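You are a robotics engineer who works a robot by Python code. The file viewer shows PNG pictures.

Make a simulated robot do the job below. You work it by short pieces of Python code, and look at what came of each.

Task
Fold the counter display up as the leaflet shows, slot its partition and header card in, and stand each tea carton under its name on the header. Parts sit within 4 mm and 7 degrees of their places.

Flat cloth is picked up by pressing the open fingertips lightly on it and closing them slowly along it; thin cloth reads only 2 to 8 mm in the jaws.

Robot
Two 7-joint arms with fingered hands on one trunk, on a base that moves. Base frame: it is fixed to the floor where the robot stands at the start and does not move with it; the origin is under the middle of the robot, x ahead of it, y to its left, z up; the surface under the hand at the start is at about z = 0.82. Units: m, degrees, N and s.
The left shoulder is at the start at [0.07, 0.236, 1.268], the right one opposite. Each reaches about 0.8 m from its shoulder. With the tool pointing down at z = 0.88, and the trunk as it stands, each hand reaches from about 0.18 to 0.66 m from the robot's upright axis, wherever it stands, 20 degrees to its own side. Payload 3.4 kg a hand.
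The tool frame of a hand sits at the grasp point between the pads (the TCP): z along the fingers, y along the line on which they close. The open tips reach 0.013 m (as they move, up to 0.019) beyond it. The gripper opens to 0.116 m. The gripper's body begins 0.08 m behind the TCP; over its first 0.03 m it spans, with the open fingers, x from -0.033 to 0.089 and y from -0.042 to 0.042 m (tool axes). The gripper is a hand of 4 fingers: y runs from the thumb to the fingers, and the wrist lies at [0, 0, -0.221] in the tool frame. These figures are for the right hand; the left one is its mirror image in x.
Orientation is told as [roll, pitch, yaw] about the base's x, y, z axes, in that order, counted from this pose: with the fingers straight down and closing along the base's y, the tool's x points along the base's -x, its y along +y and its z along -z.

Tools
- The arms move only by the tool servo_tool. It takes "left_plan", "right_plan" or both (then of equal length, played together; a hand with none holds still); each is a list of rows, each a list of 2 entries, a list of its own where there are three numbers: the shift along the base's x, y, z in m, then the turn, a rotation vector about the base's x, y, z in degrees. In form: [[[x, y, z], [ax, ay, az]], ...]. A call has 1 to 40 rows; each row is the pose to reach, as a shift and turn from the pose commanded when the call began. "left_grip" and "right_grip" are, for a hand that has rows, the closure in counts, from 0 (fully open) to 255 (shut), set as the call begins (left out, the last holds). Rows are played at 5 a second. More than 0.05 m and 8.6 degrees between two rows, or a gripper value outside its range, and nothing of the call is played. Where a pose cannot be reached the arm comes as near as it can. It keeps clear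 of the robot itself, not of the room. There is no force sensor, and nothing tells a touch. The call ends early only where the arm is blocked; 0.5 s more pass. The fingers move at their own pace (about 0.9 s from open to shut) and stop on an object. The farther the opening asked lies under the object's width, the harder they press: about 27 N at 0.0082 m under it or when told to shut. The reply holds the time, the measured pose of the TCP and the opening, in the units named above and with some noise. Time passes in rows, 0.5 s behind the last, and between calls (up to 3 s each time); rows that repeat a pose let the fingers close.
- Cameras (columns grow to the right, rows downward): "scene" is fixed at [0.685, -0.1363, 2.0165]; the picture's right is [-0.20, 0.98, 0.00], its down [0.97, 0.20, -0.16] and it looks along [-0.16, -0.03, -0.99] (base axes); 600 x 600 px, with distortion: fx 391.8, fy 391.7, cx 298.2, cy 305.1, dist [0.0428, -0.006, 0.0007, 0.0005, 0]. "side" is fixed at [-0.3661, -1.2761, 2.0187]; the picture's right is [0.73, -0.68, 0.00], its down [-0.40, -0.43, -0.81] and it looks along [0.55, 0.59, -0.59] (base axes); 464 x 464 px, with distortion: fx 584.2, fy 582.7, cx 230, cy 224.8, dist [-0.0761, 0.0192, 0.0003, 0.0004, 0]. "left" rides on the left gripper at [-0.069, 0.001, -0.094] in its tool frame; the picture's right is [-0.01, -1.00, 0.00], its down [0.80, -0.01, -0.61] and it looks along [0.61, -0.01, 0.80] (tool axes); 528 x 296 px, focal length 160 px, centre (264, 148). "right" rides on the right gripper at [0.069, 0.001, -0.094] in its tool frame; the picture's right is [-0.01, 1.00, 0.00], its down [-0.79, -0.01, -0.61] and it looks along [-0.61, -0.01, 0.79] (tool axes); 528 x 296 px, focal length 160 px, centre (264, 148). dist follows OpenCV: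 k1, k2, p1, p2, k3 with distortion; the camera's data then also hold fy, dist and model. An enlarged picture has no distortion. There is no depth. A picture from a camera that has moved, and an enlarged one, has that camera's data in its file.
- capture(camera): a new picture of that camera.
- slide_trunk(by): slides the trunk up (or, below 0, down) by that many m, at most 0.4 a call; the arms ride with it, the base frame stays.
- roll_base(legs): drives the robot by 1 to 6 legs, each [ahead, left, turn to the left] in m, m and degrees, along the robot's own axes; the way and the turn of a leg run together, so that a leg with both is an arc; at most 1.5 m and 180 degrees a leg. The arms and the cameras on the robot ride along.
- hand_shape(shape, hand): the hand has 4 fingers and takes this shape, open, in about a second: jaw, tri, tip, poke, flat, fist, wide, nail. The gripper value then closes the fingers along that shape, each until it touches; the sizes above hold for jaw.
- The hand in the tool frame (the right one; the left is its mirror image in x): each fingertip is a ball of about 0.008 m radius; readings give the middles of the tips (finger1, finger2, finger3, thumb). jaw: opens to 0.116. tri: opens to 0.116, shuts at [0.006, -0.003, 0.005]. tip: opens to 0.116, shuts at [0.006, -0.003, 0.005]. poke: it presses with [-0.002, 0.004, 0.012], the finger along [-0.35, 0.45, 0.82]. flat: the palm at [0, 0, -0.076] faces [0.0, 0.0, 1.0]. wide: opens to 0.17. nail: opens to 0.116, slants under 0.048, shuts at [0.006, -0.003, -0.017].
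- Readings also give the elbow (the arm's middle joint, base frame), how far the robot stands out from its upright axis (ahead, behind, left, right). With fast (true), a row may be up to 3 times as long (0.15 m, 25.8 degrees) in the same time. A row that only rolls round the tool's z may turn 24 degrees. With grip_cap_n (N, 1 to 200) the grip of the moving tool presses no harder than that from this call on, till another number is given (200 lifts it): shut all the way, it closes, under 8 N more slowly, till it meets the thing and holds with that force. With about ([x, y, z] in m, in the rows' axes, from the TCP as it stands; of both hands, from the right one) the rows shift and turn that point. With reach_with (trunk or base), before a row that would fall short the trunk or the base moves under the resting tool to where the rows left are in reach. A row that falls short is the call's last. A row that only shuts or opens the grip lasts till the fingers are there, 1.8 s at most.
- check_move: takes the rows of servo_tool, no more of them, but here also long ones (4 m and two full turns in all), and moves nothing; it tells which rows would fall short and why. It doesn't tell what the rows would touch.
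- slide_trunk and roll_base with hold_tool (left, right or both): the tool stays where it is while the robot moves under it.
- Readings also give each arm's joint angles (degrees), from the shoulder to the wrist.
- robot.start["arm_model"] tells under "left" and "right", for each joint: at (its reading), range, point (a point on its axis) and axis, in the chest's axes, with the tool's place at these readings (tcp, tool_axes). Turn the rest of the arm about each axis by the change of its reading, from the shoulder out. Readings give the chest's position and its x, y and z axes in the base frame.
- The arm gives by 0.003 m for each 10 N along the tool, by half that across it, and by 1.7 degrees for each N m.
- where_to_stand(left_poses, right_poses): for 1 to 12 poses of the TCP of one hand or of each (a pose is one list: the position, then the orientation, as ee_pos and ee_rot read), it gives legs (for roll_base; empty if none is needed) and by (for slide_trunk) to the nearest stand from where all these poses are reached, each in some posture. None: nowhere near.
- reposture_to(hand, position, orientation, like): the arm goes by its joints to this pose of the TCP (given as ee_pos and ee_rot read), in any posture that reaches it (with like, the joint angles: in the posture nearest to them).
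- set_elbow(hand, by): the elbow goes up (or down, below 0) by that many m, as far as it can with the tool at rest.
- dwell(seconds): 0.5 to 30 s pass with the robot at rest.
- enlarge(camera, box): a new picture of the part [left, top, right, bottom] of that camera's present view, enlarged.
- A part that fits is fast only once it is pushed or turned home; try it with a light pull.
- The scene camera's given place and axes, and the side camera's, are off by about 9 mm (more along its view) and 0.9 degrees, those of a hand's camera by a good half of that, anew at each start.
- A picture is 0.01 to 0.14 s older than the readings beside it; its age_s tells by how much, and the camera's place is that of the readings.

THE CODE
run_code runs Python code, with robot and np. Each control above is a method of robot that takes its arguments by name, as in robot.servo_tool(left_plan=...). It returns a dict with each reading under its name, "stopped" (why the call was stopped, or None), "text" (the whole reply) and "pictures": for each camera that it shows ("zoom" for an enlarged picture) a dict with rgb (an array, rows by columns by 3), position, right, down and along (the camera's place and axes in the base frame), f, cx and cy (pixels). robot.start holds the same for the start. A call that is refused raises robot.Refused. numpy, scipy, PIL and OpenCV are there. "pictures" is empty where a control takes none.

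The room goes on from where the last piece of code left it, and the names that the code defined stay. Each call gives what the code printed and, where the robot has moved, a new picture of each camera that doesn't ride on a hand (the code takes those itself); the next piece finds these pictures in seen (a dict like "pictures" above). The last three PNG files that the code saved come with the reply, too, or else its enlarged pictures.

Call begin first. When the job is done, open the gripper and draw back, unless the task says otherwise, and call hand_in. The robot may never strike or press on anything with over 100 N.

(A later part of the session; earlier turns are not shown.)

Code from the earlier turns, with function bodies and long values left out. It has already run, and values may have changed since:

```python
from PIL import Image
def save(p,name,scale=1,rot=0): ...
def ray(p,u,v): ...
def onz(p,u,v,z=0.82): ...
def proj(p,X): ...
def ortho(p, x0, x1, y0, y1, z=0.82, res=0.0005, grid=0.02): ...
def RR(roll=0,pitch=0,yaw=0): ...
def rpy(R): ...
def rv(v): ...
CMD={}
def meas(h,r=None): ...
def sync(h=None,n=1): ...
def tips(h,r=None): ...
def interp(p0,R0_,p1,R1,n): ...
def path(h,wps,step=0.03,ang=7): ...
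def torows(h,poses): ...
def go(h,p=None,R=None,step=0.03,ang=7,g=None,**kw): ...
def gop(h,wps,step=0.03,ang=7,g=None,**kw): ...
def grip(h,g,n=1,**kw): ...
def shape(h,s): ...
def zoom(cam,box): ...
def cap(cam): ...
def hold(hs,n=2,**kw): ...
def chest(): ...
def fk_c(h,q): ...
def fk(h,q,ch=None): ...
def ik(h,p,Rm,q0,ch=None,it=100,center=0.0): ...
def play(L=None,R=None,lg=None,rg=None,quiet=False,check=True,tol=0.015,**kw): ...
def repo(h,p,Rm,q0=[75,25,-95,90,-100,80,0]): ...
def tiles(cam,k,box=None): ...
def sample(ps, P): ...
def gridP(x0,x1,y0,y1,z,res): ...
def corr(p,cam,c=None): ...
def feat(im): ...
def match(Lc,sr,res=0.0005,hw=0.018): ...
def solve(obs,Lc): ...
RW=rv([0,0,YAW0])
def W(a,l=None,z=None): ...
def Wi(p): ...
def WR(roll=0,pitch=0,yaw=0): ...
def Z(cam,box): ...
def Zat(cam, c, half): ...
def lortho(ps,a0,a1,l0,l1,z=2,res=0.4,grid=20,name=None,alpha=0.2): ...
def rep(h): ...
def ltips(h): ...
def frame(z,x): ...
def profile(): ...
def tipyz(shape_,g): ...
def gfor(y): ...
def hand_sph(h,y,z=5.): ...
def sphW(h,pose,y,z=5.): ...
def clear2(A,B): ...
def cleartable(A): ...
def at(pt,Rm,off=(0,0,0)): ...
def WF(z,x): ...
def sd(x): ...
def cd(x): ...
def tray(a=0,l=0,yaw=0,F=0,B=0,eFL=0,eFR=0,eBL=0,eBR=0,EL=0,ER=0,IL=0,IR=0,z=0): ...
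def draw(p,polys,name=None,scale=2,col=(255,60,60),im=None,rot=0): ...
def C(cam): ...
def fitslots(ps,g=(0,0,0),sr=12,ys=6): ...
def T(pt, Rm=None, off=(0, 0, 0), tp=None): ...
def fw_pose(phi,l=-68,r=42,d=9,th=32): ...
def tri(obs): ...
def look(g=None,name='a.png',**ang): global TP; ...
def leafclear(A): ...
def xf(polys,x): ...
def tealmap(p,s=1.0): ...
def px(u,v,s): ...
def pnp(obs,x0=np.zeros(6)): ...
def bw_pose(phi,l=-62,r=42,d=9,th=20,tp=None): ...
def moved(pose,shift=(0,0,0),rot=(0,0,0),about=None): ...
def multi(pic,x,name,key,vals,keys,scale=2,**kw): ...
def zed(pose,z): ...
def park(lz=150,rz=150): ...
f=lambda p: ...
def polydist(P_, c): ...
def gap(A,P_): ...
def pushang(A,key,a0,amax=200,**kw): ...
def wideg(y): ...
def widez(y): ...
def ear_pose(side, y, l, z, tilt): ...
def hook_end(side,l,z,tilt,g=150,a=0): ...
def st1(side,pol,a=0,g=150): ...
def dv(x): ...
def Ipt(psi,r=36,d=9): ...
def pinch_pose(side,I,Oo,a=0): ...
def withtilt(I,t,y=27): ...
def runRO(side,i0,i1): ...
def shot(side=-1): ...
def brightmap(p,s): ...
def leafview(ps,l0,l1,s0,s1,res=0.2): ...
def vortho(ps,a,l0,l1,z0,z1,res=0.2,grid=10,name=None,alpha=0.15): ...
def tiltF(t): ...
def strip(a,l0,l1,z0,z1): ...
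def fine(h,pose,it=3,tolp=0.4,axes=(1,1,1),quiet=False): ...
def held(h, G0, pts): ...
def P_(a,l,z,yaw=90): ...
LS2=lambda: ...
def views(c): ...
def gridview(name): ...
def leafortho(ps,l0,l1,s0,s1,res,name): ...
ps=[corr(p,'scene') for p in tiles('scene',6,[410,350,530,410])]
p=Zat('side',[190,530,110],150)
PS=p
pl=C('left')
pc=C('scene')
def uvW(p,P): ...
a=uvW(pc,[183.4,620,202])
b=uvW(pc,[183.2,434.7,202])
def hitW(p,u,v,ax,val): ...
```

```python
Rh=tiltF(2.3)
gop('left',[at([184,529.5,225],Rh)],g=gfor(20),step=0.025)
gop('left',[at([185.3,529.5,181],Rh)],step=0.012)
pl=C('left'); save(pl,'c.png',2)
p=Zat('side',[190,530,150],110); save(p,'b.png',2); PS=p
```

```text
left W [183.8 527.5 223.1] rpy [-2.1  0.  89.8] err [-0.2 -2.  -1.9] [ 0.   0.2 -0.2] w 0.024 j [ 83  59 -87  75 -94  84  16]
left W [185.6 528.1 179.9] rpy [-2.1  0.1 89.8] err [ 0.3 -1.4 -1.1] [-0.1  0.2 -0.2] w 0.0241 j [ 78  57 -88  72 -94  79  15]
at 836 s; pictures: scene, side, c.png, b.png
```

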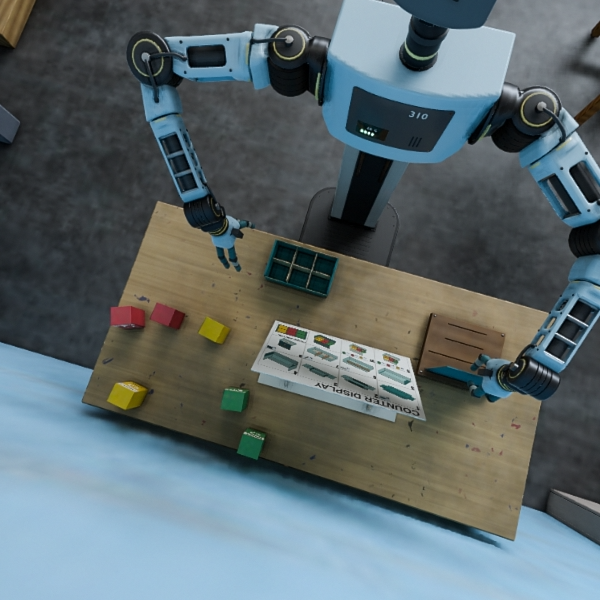

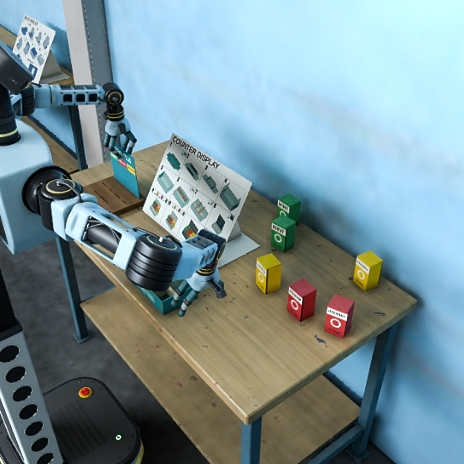

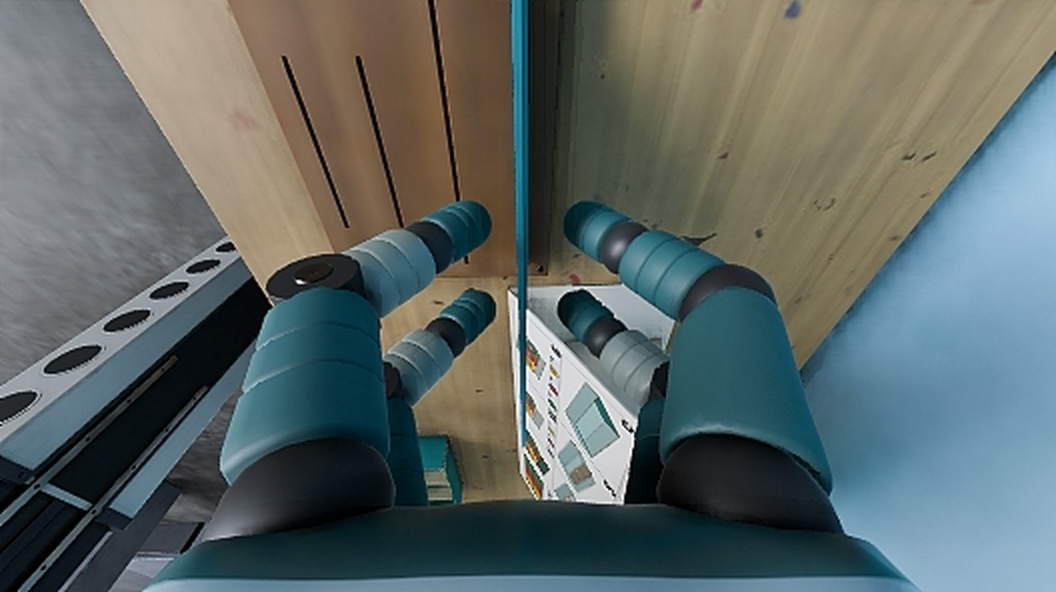

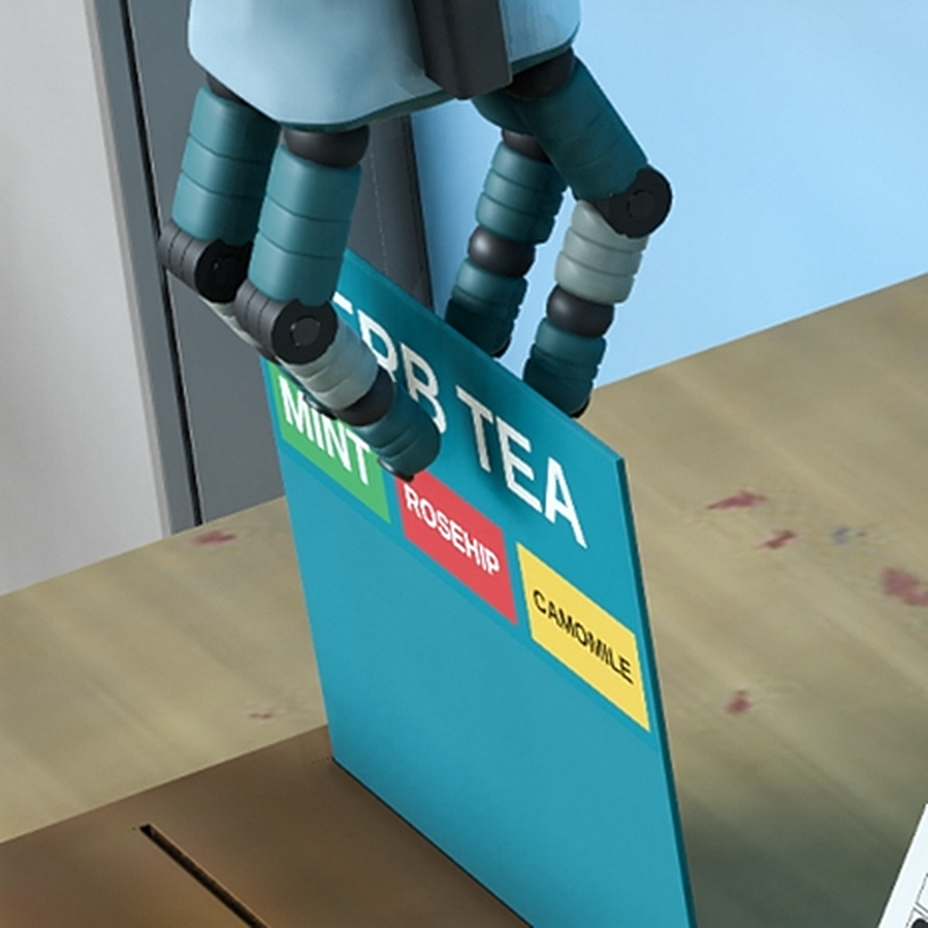

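```python
gop('left',[moved(CMD['left'],(-1.5,2.3,0))]*2)
grip('left',gfor(12),n=2,quiet=True)
grip('left',255,n=6,grip_cap_n=15)
GH=meas('left')
HP=np.array([[183.4,624.2,195.5],[183.4,437.3,195.5],[191.1,437.3,6],[191.1,624.2,6]])
c0=CMD['left']
gop('left',[moved(c0,(-1.1,0,28))],step=0.005)
gop('left',[moved(c0,(-3,0,70))],step=0.012)
pl=C('left'); save(pl,'c.png',2)
p=Zat('side',[190,530,160],150); draw(p,[held('left',GH,HP)],'b.png',2); PS=p
```

```text
left W [184.2 530.  180.7] rpy [-2.1  0.1 89.9] err [ 0.4 -1.8 -0.3] [-0.1  0.2 -0.1] w 0.0241 j [ 78  57 -88  72 -94  79  15]
left W [183.3 531.6 178.6] rpy [-2.1  0.1 89.8] err [-0.5 -0.2 -2.4] [-0.1  0.2 -0.2] w 0.0 j [ 78  57 -88  72 -94  78  15]
left W [183.1 531.4 207.8] rpy [-2.1  0.1 89.9] err [ 0.4 -0.4 -1.2] [-0.1  0.2 -0.1] w 0.0 j [ 81  58 -86  74 -94  82  15]
left W [180.9 530.8 248.6] rpy [-2.2  0.  89.9] err [ 0.1 -1.  -2.4] [ 0.   0.1 -0.1] w 0.0 j [ 84  60 -85  76 -93  88  16]
at 843 s; pictures: scene, side, c.png, b.png
```

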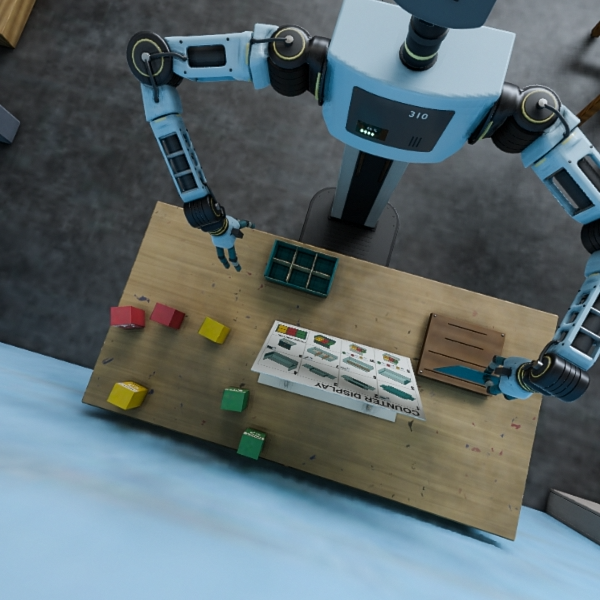

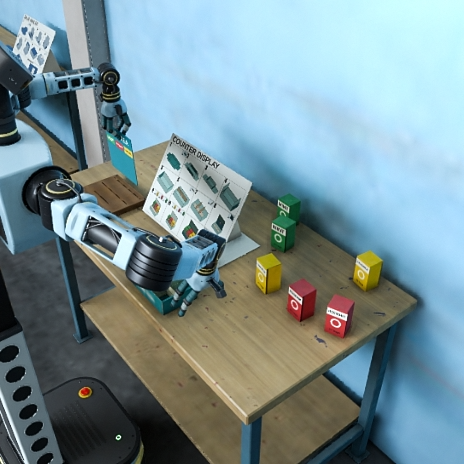

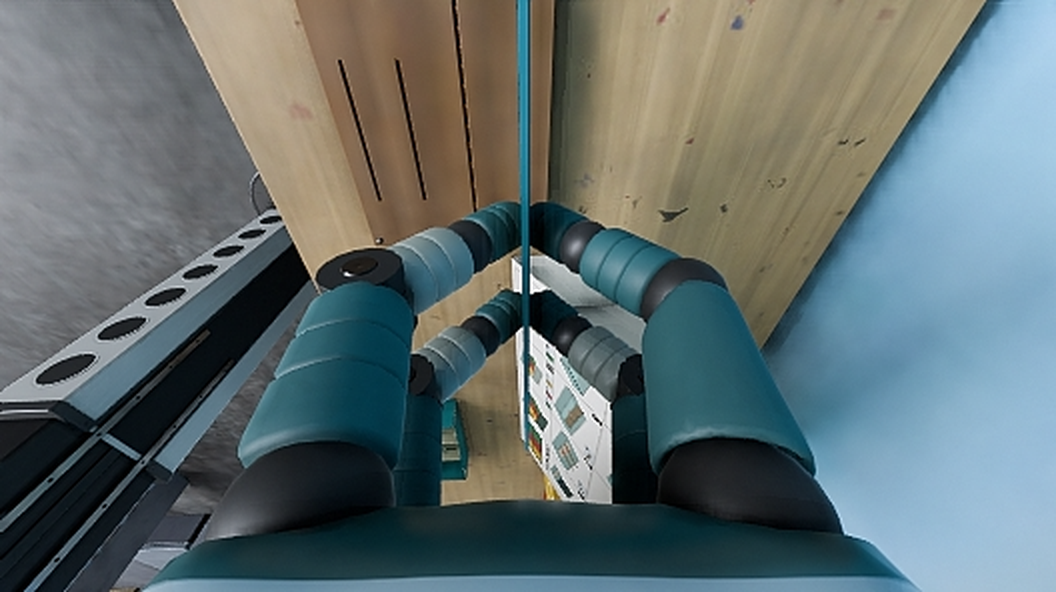

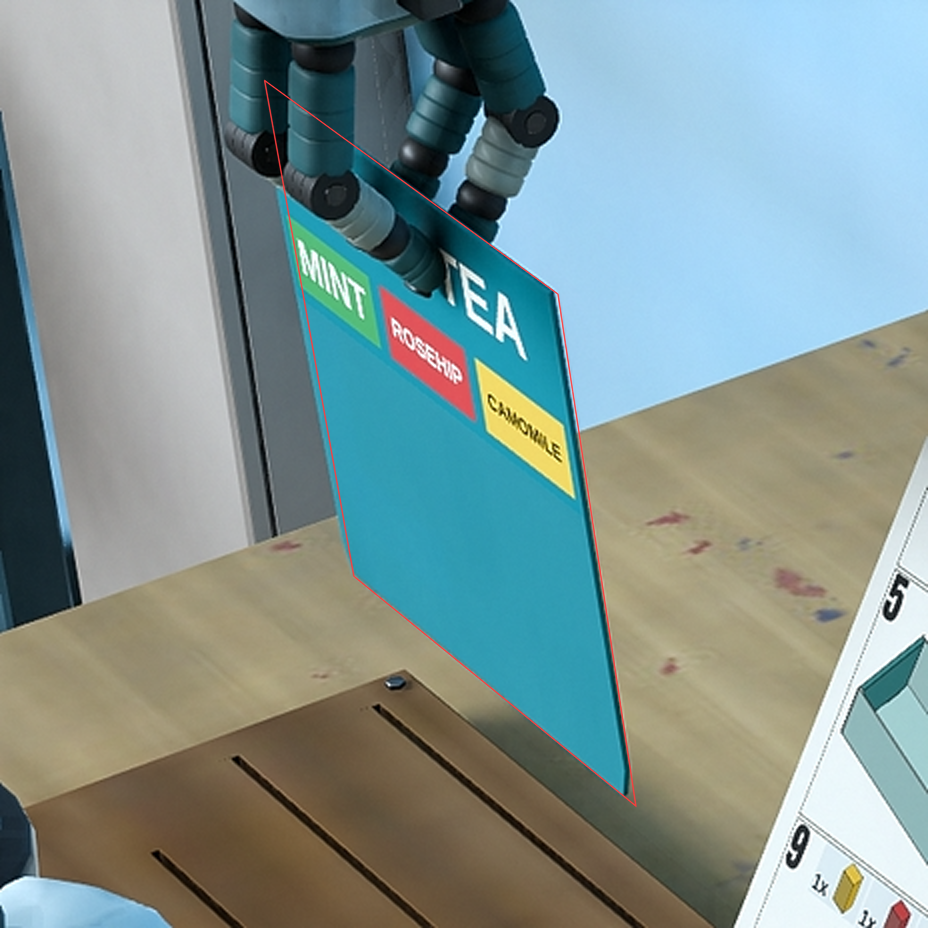

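```python
gop('right',[(W([58,-190,95]),WR(0,-15,90))])
gop('left',[P_(70,500,262,90),P_(63,250,262,90),P_(63,3,262,90)],step=0.03)
gop('left',[P_(63,3,245,90)],step=0.01)
H=np.array(held('left',GH,HP)); print(H.round(1))
pr=C('right'); draw(pr,[H],'c.png',2)
p=Zat('side',[60,0,130],170); draw(p,[H],'b.png',2); PS=p
p=Zat('scene',[40,2,70],135); PSC=p; draw(p,[H],'a.png',2,rot=2)
```

```text
right W [  61.  -190.    96.1] rpy [ -0.1 -14.9  90. ] err [3.  0.  1.1] [-0.1 -0.1 -0. ] w 0.1148 j [  84   73 -115  102  -83   54   23]
left W [ 60.9   2.  261.4] rpy [-0.1 -0.2 89.9] err [-2.1 -1.  -0.6] [ 0.2 -0.1 -0.1] w 0.0 j [ 85  -9 -85  72 -97  94  79]
left W [ 61.9   2.6 244.9] rpy [-0.1 -0.2 89.9] err [-1.1 -0.4 -0.1] [ 0.2 -0.1 -0.1] w 0.0 j [ 83  -8 -86  72 -98  93  79]
[[ 62.5  95.  262.3]
 [ 62.8 -91.9 261.3]
 [ 63.9 -90.8  71.6]
 [ 63.6  96.1  72.6]]
at 852 s; pictures: scene, side, c.png, b.png, a.png
```

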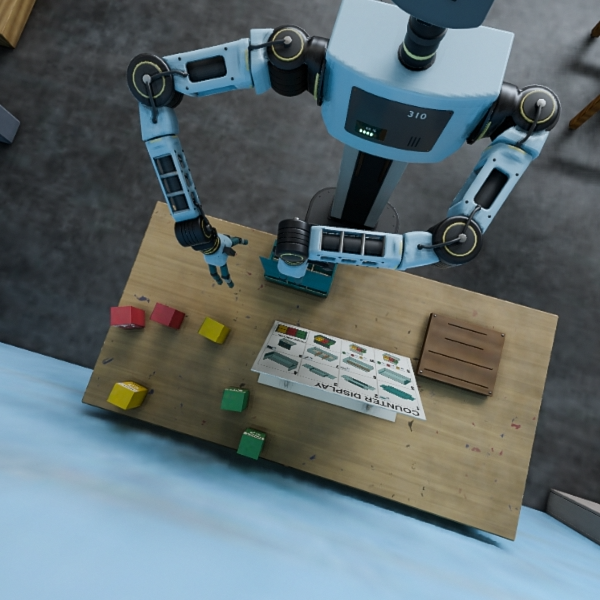

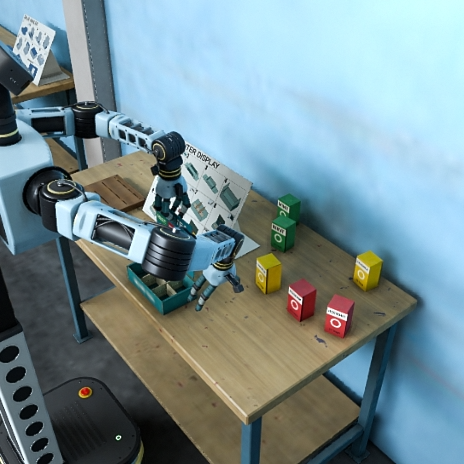

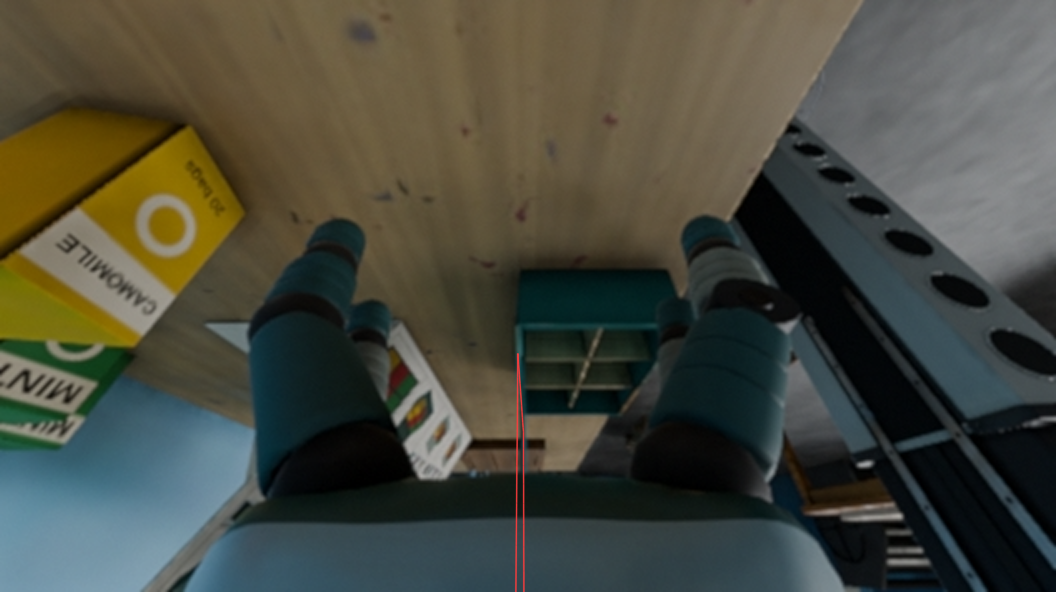

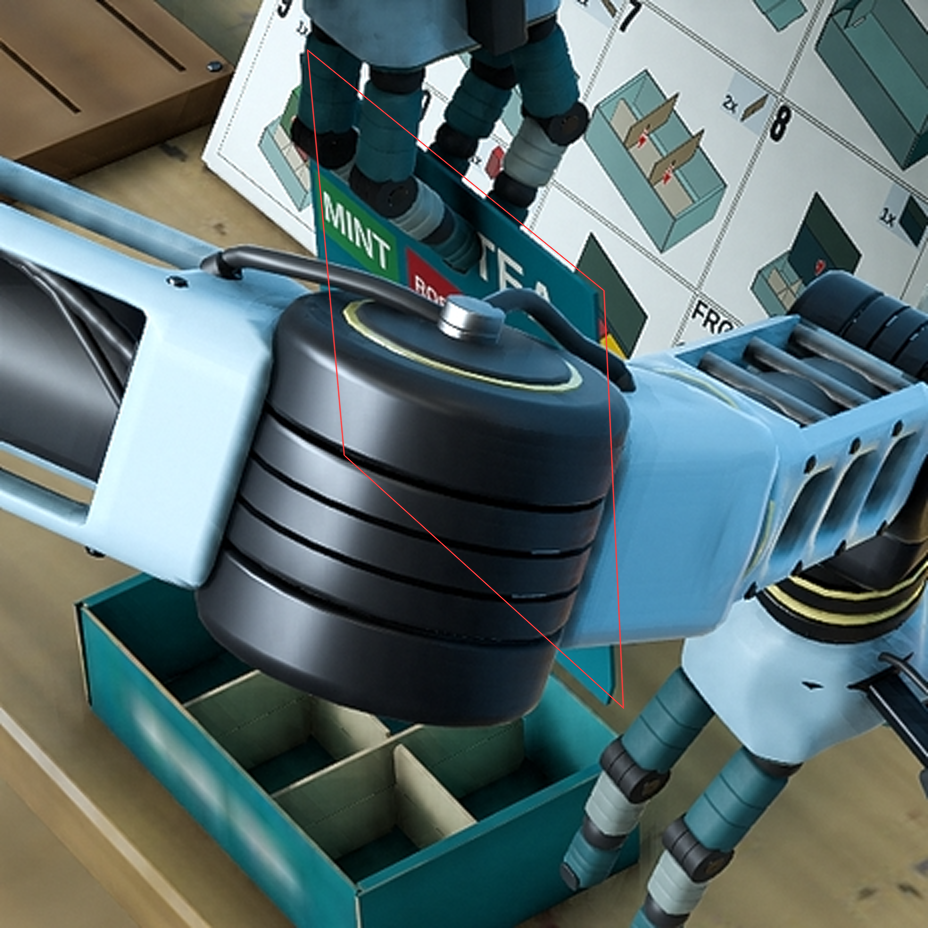

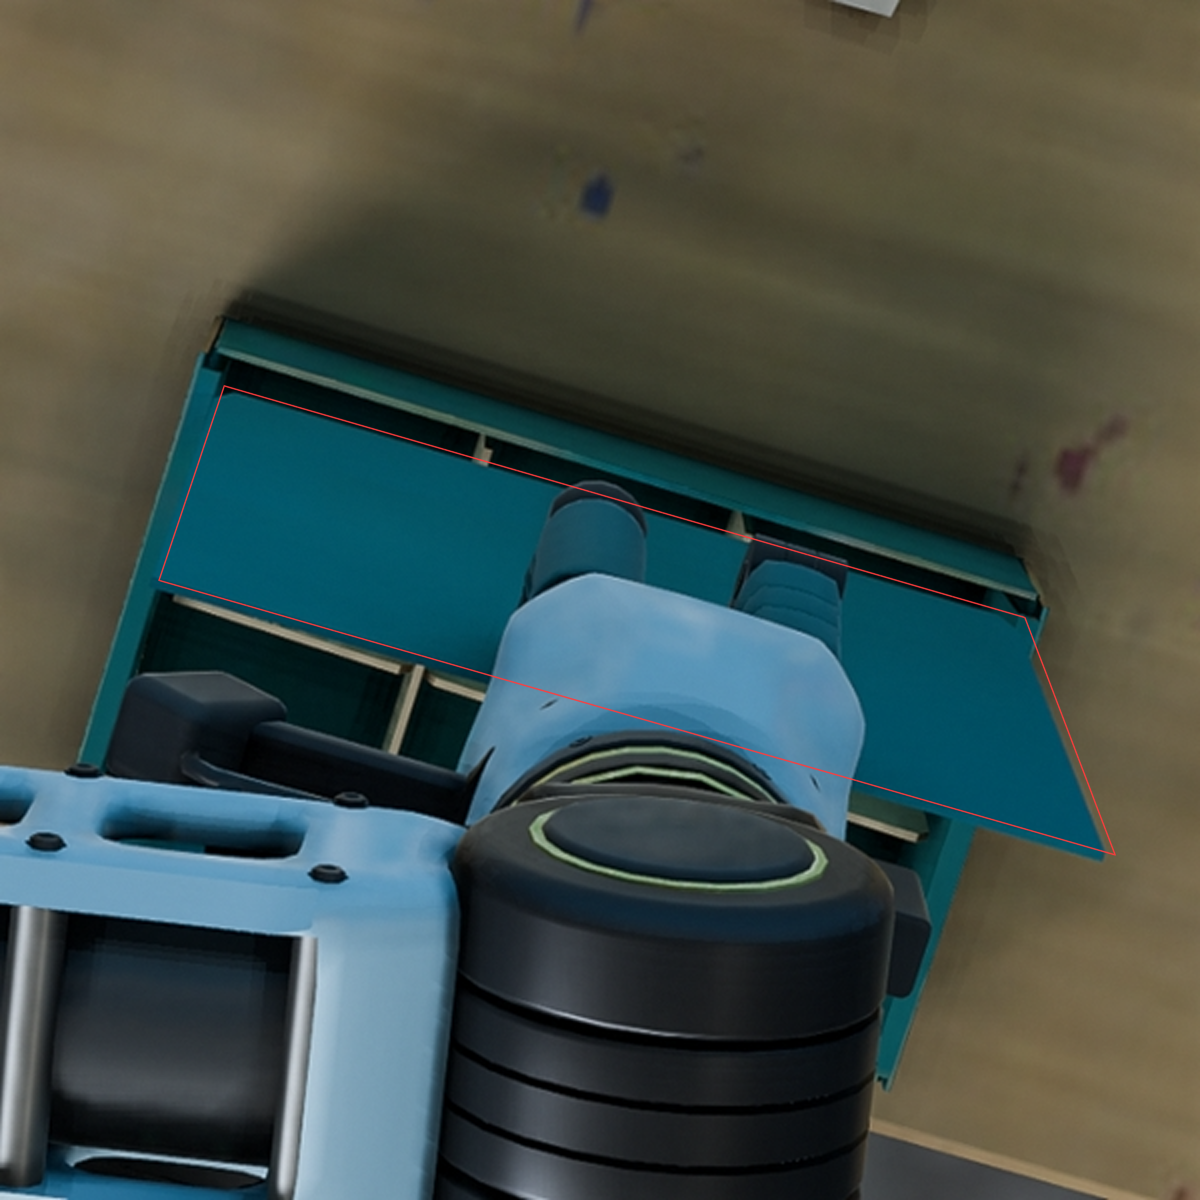

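```python
gop('left',[P_(62,1.7,230,89.45)],step=0.005)
H=np.array(held('left',GH,HP)); print(H.round(1))
ps=Zat('scene',[55,2,50],115); lortho(ps,30,85,-115,115,z=54,res=0.15,grid=10,name='a.png',alpha=0.1)
pr=Zat('right',[62,-60,55],45); draw(pr,[H],'c.png',2,rot=2)
```

```text
left W [ 60.5   2.3 229.1] rpy [ 0.1 -0.2 89.3] err [-1.5  0.6 -0.9] [ 0.2  0.1 -0.1] w 0.0 j [ 85  -9 -90  71 -95  89  79]
[[ 62.   94.8 246.5]
 [ 60.4 -92.1 245.5]
 [ 60.8 -91.1  55.8]
 [ 62.5  95.8  56.8]]
at 853 s; pictures: scene, side, a.png, c.png
```

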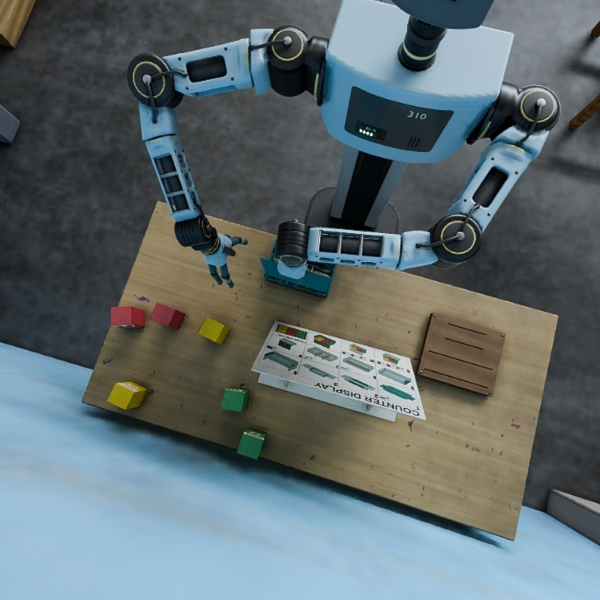

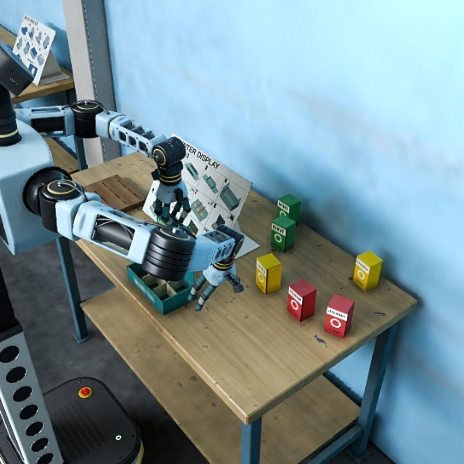

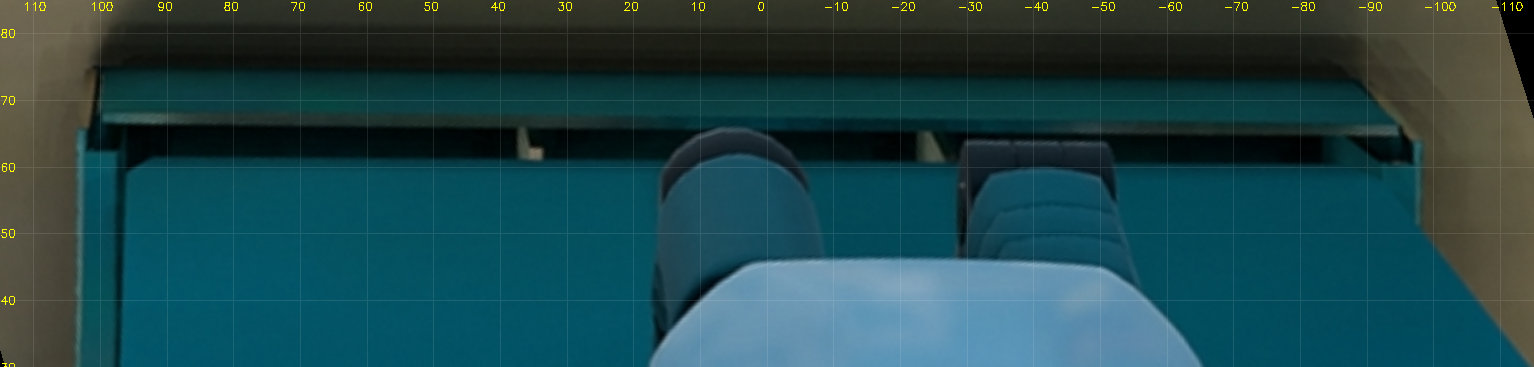

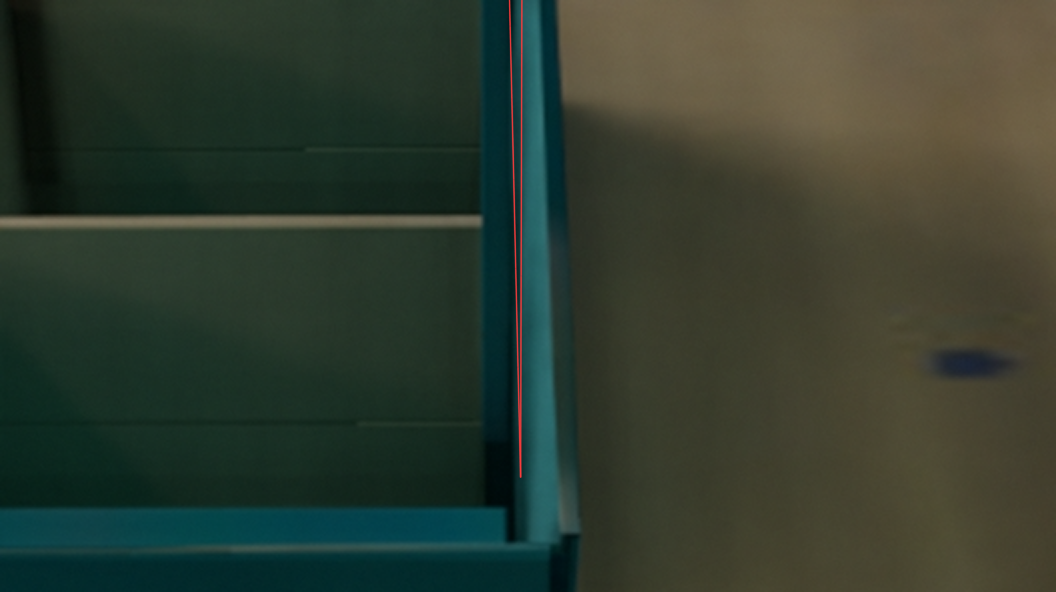

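```python
gop('left',[P_(62.5,1.5,224,89.45)],step=0.003)
gop('left',[P_(65.3,1.5,224,89.45)],step=0.001)
H=np.array(held('left',GH,HP)); print(H.round(1))
ps=Zat('scene',[55,2,50],115); lortho(ps,30,85,-115,115,z=50,res=0.15,grid=10,name='a.png',alpha=0.1)
pr=Zat('right',[62,-60,55],45); draw(pr,[H],'c.png',2,rot=2)
```

```text
left W [ 62.3   0.8 222.3] rpy [ 0.1 -0.2 89.3] err [-0.2 -0.7 -1.7] [ 0.2  0.1 -0.1] w 0.0 j [ 84  -9 -91  70 -96  88  78]
left W [ 63.6   0.3 222.7] rpy [ 0.1 -0.2 89.3] err [-1.7 -1.2 -1.3] [ 0.2  0.1 -0.1] w 0.0 j [ 84  -9 -91  70 -96  88  78]
[[ 65.1  92.8 240.1]
 [ 63.5 -94.1 239.1]
 [ 63.9 -93.1  49.4]
 [ 65.6  93.8  50.4]]
at 855 s; pictures: scene, side, a.png, c.png
```

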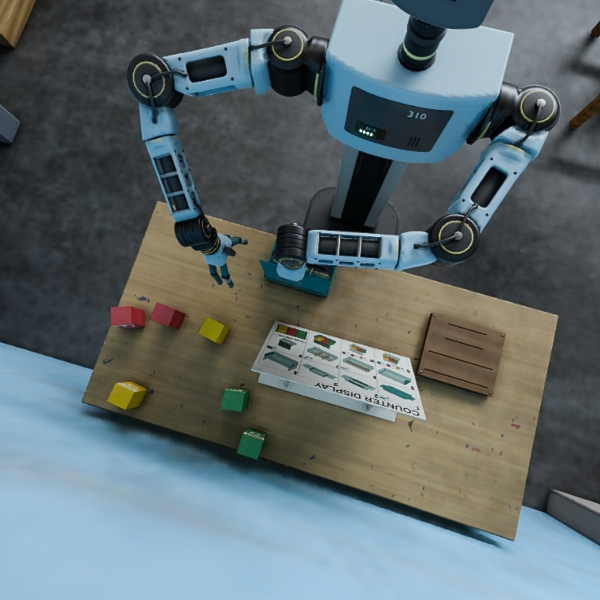

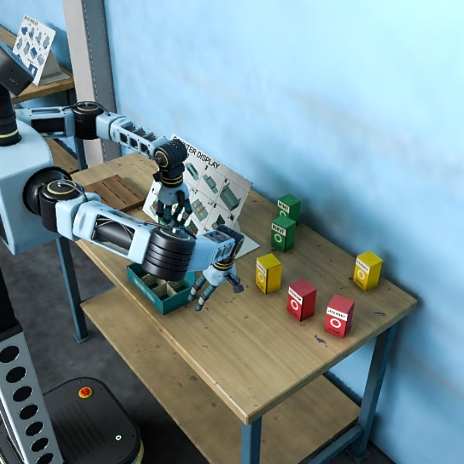

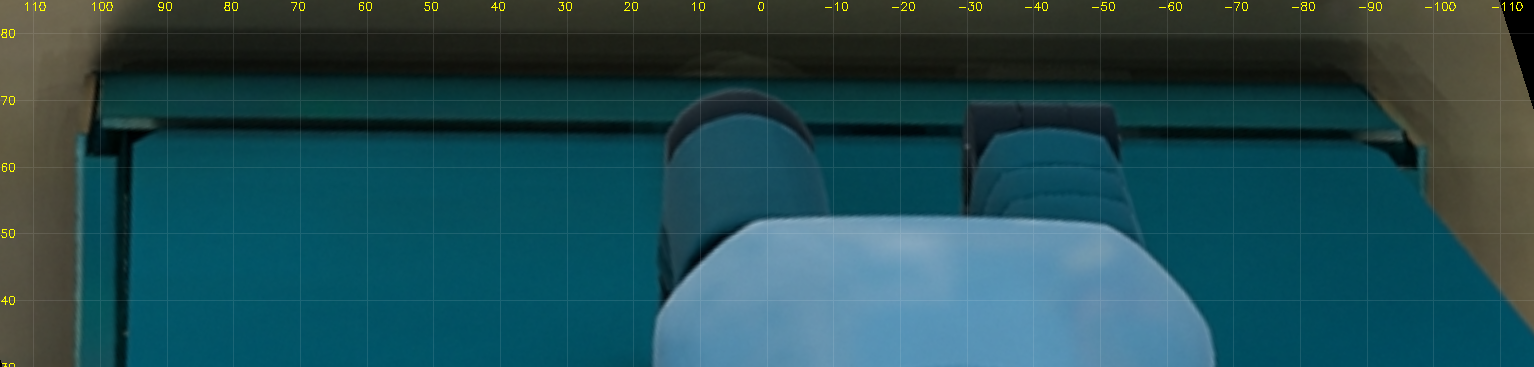

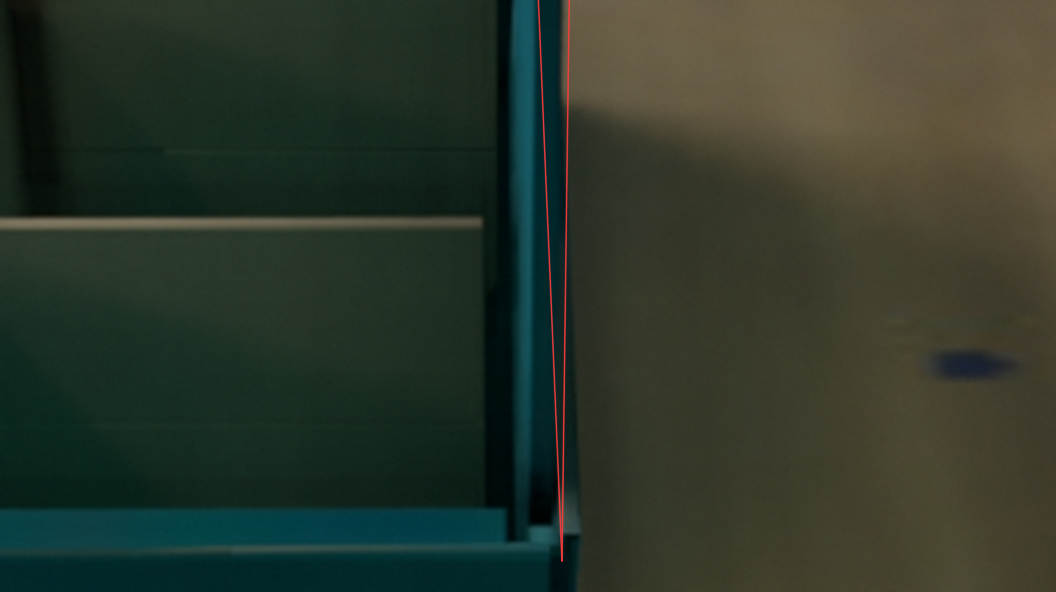

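```python
gop('left',[P_(65.9,2.2,224,89.45)],step=0.001)
gop('left',[P_(65.9,2.2,218,89.45)],step=0.002)
gop('left',[P_(65.7,2.2,212,89.45)],step=0.002)
H=np.array(held('left',GH,HP)); print(H.round(1))
ps=Zat('scene',[55,2,50],115); lortho(ps,30,85,-115,115,z=50,res=0.15,grid=10,name='a.png',alpha=0.1)
pr=Zat('right',[62,-60,55],45); save(pr,'c.png',2,rot=180)
pl=C('left'); save(pl,'b.png',2)
```

```text
left W [ 63.9   0.3 222.8] rpy [ 0.1 -0.2 89.3] err [-2.  -1.9 -1.2] [ 0.2  0.1 -0.1] w 0.0 j [ 84  -9 -91  70 -96  88  78]
left W [ 66.2   1.2 217.7] rpy [ 0.1 -0.2 89.3] err [ 0.3 -1.  -0.3] [ 0.2  0.1 -0.1] w 0.0 j [ 84  -9 -91  70 -96  88  78]
left W [ 66.5   2.4 211.2] rpy [ 0.1 -0.2 89.3] err [ 0.8  0.2 -0.8] [ 0.2  0.1 -0.1] w 0.0 j [ 83  -9 -92  69 -96  87  78]
[[ 68.   94.9 228.6]
 [ 66.4 -92.  227.6]
 [ 66.8 -91.   37.9]
 [ 68.5  95.9  38.9]]
at 857 s; pictures: scene, side, a.png, c.png, b.png
```

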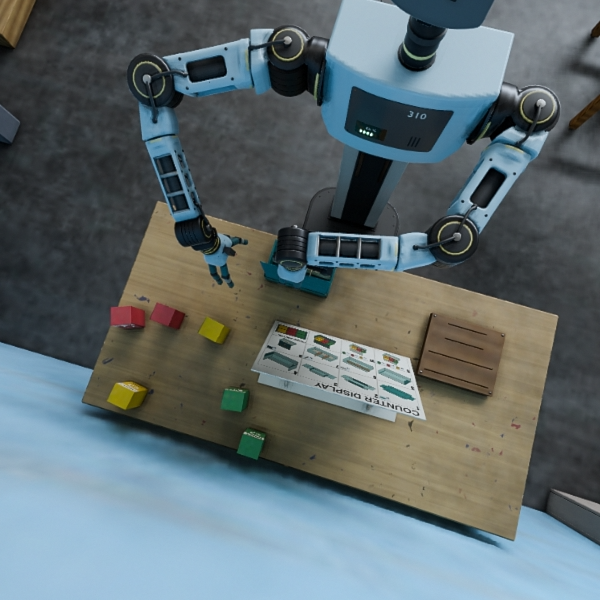

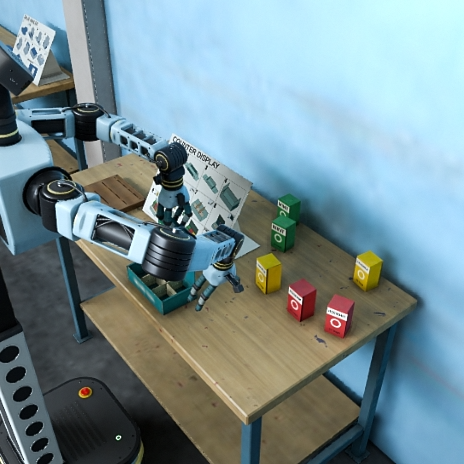

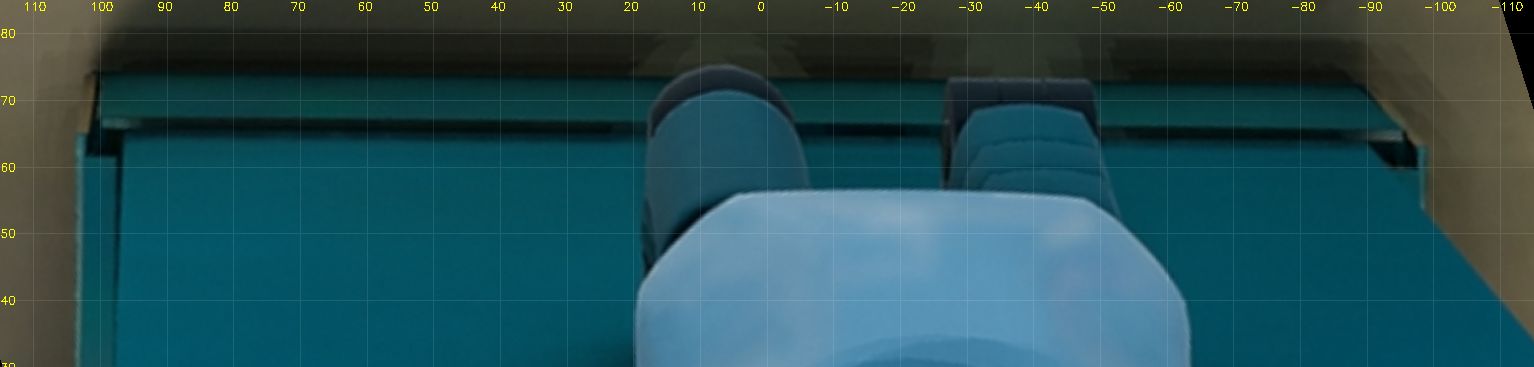

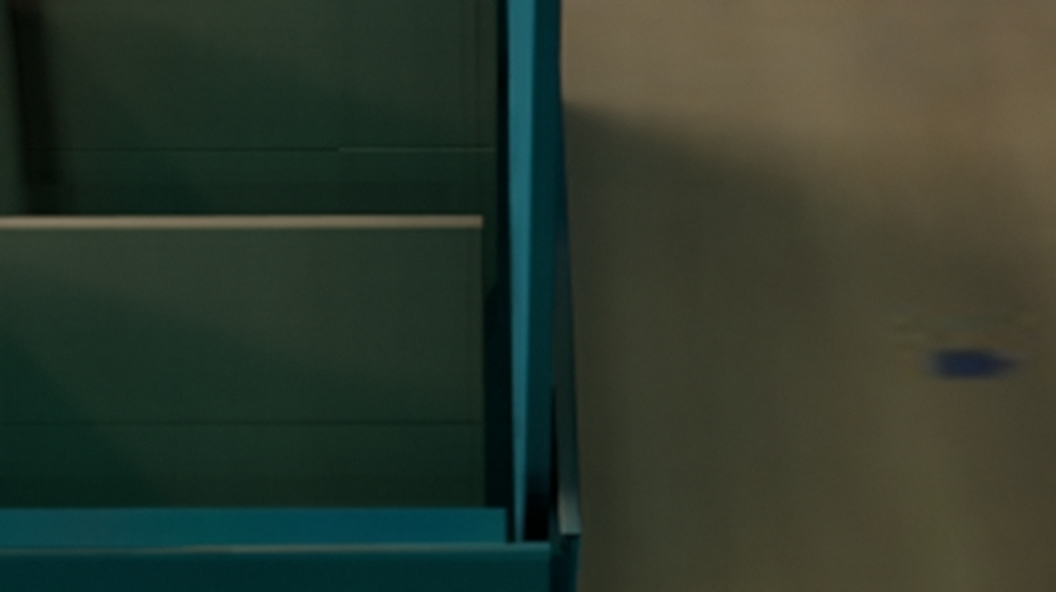

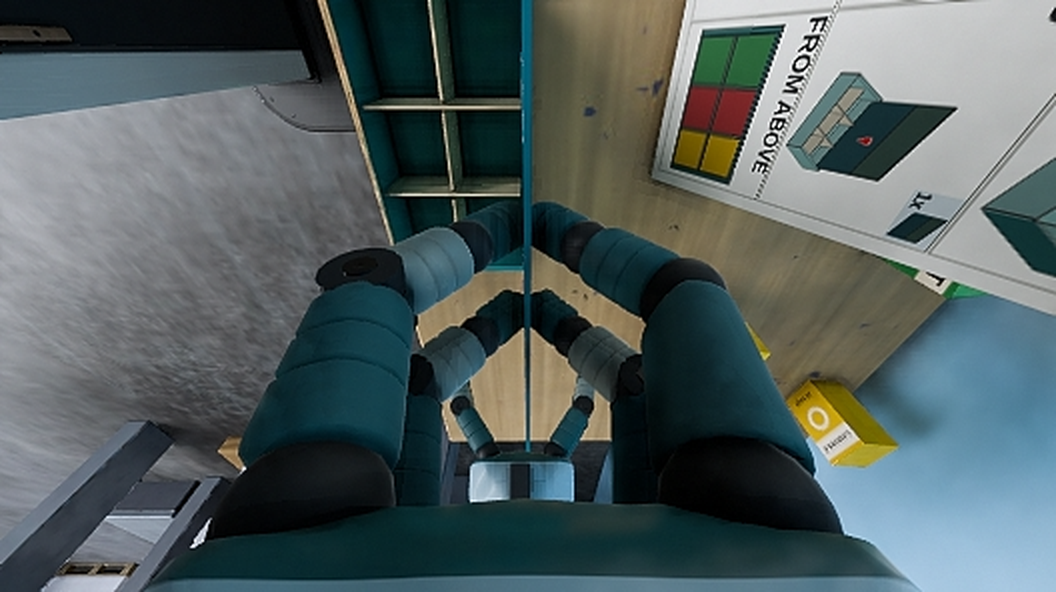

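```python
gop('left',[P_(64.8,2.0,195,89.45)],step=0.003)
gop('left',[P_(64.6,2.0,182,89.45)],step=0.003)
for z in [178,176.5,175,174]:
    gop('left',[P_(64.6,2.0,z,89.45)]*2,step=0.002)
H=np.array(held('left',GH,HP)); print(H.round(1))
ps=Zat('scene',[55,2,50],115); lortho(ps,30,85,-115,115,z=50,res=0.15,grid=10,name='a.png',alpha=0.1)
pr=Zat('right',[62,-60,55],45); save(pr,'c.png',2,rot=180)
pl=C('left'); save(pl,'b.png',2)
```

```text
left W [ 64.2   2.4 193.8] rpy [ 0.1 -0.2 89.3] err [-0.6  0.4 -1.2] [ 0.2  0.1 -0.1] w 0.0 j [ 82  -9 -93  69 -97  86  77]
left W [ 65.2   1.6 180.7] rpy [ 0.1 -0.2 89.3] err [ 0.6 -0.4 -1.3] [ 0.2  0.1 -0.1] w 0.0 j [ 80 -10 -94  68 -98  84  77]
left W [ 63.9   2.7 177.4] rpy [ 0.1 -0.2 89.3] err [-0.7  0.7 -0.6] [ 0.2  0.1 -0.1] w 0.0 j [ 80 -10 -94  68 -98  84  77]
left W [ 63.1   2.6 174.6] rpy [ 0.1 -0.2 89.3] err [-1.5  0.6 -1.9] [ 0.2  0.1 -0.1] w 0.0 j [ 80 -10 -95  68 -98  84  77]
left W [ 64.3   2.9 175.3] rpy [ 0.1 -0.1 89.3] err [-0.3  0.9  0.3] [ 0.1  0.1 -0.1] w 0.0 j [ 80 -10 -95  68 -98  84  77]
left W [ 64.2   2.8 175.1] rpy [ 0.1 -0.1 89.3] err [-0.4  0.8  1.1] [ 0.1  0.1 -0.1] w 0.0 j [ 80 -10 -95  67 -98  84  77]
[[ 65.8  95.3 192.3]
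 [ 64.2 -91.6 191.6]
 [ 64.6 -90.9   2. ]
 [ 66.2  96.    2.7]]
at 863 s; pictures: scene, side, a.png, c.png, b.png
```

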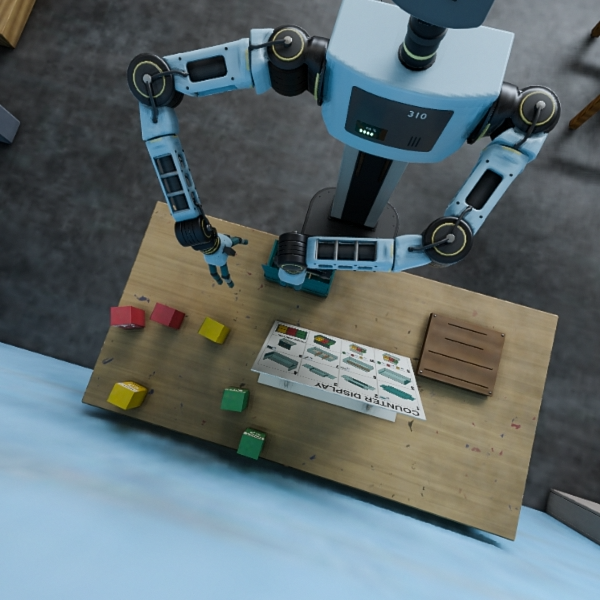

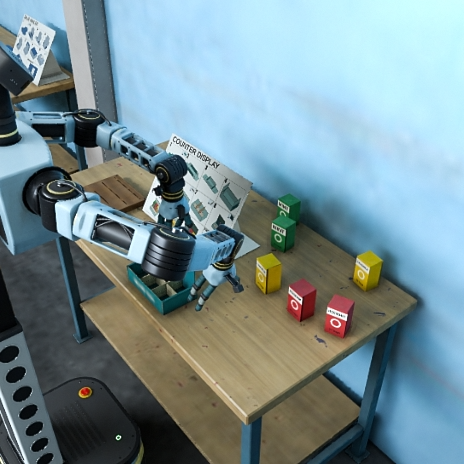

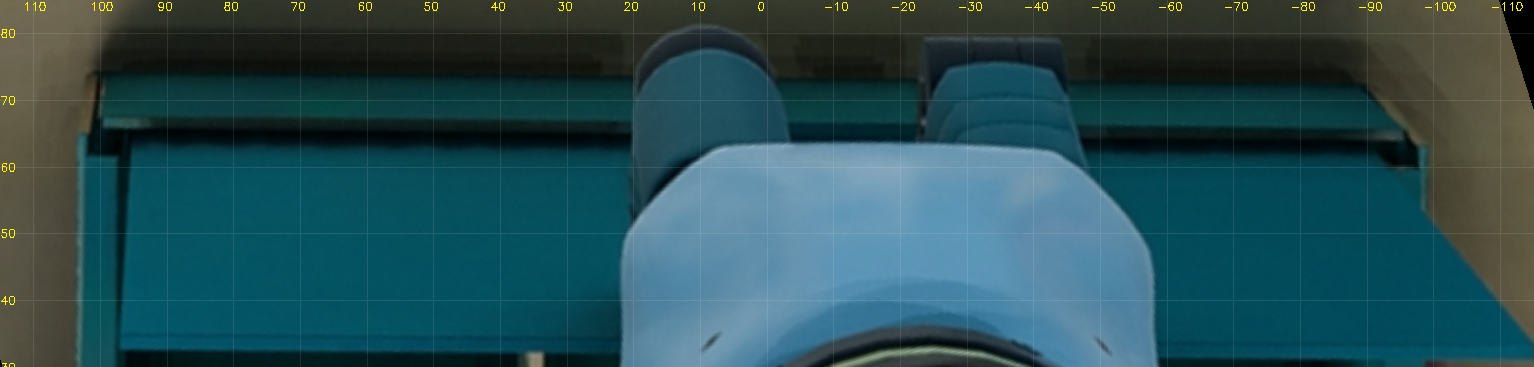

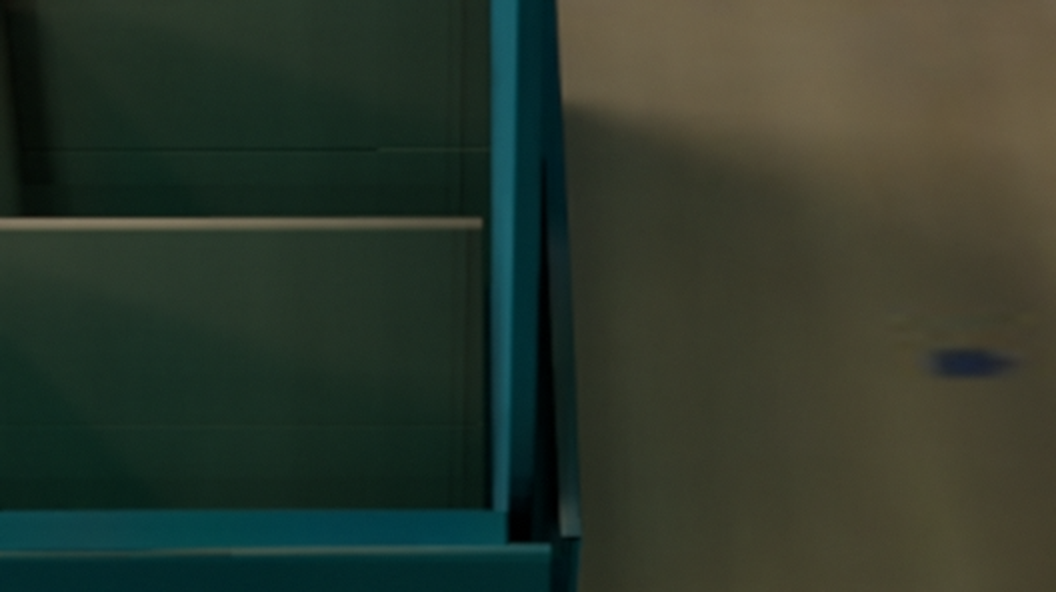

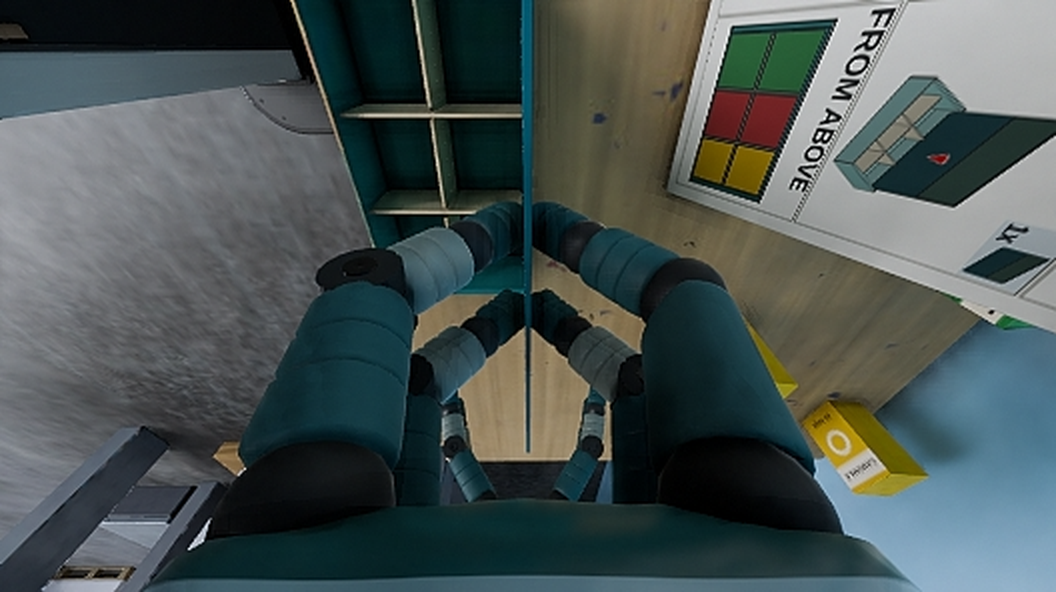

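```python
gop('left',[P_(64.6,2.0,175.3,89.45)]*2,step=0.002)
grip('left',gfor(16),n=4)
pl=C('left'); save(pl,'b.png',2)
gop('left',[zed(CMD['left'],225)],step=0.008)
gop('left',[P_(20,240,250,90)],step=0.03)
ps=Zat('scene',[8,2,60],135); lortho(ps,-65,85,-125,115,z=48,res=0.2,grid=10,name='a.png',alpha=0.1)
pr=C('right'); save(pr,'c.png',2,rot=180)
```

```text
left W [ 64.4   2.6 175.2] rpy [ 0.1 -0.1 89.3] err [-0.2  0.6 -0.1] [ 0.1  0.1 -0.1] w 0.0 j [ 80 -10 -95  67 -98  84  77]
left W [ 65.1   1.3 174.8] rpy [ 0.1 -0.2 89.3] err [ 0.5 -0.7 -0.5] [ 0.2  0.1 -0.1] w 0.0183 j [ 80 -10 -95  68 -98  84  77]
left W [ 62.9   0.9 224. ] rpy [ 0.1 -0.1 89.3] err [-1.7 -1.1 -1. ] [ 0.1  0.1 -0.1] w 0.015 j [ 84  -9 -91  70 -96  88  78]
left W [ 18.6 240.8 250.7] rpy [-0.2 -0.3 89.9] err [-1.4  0.8  0.7] [ 0.3 -0.2 -0.1] w 0.0154 j [ 86  43 -88 122 -94  91  78]
at 869 s; pictures: scene, side, b.png, a.png, c.png
```

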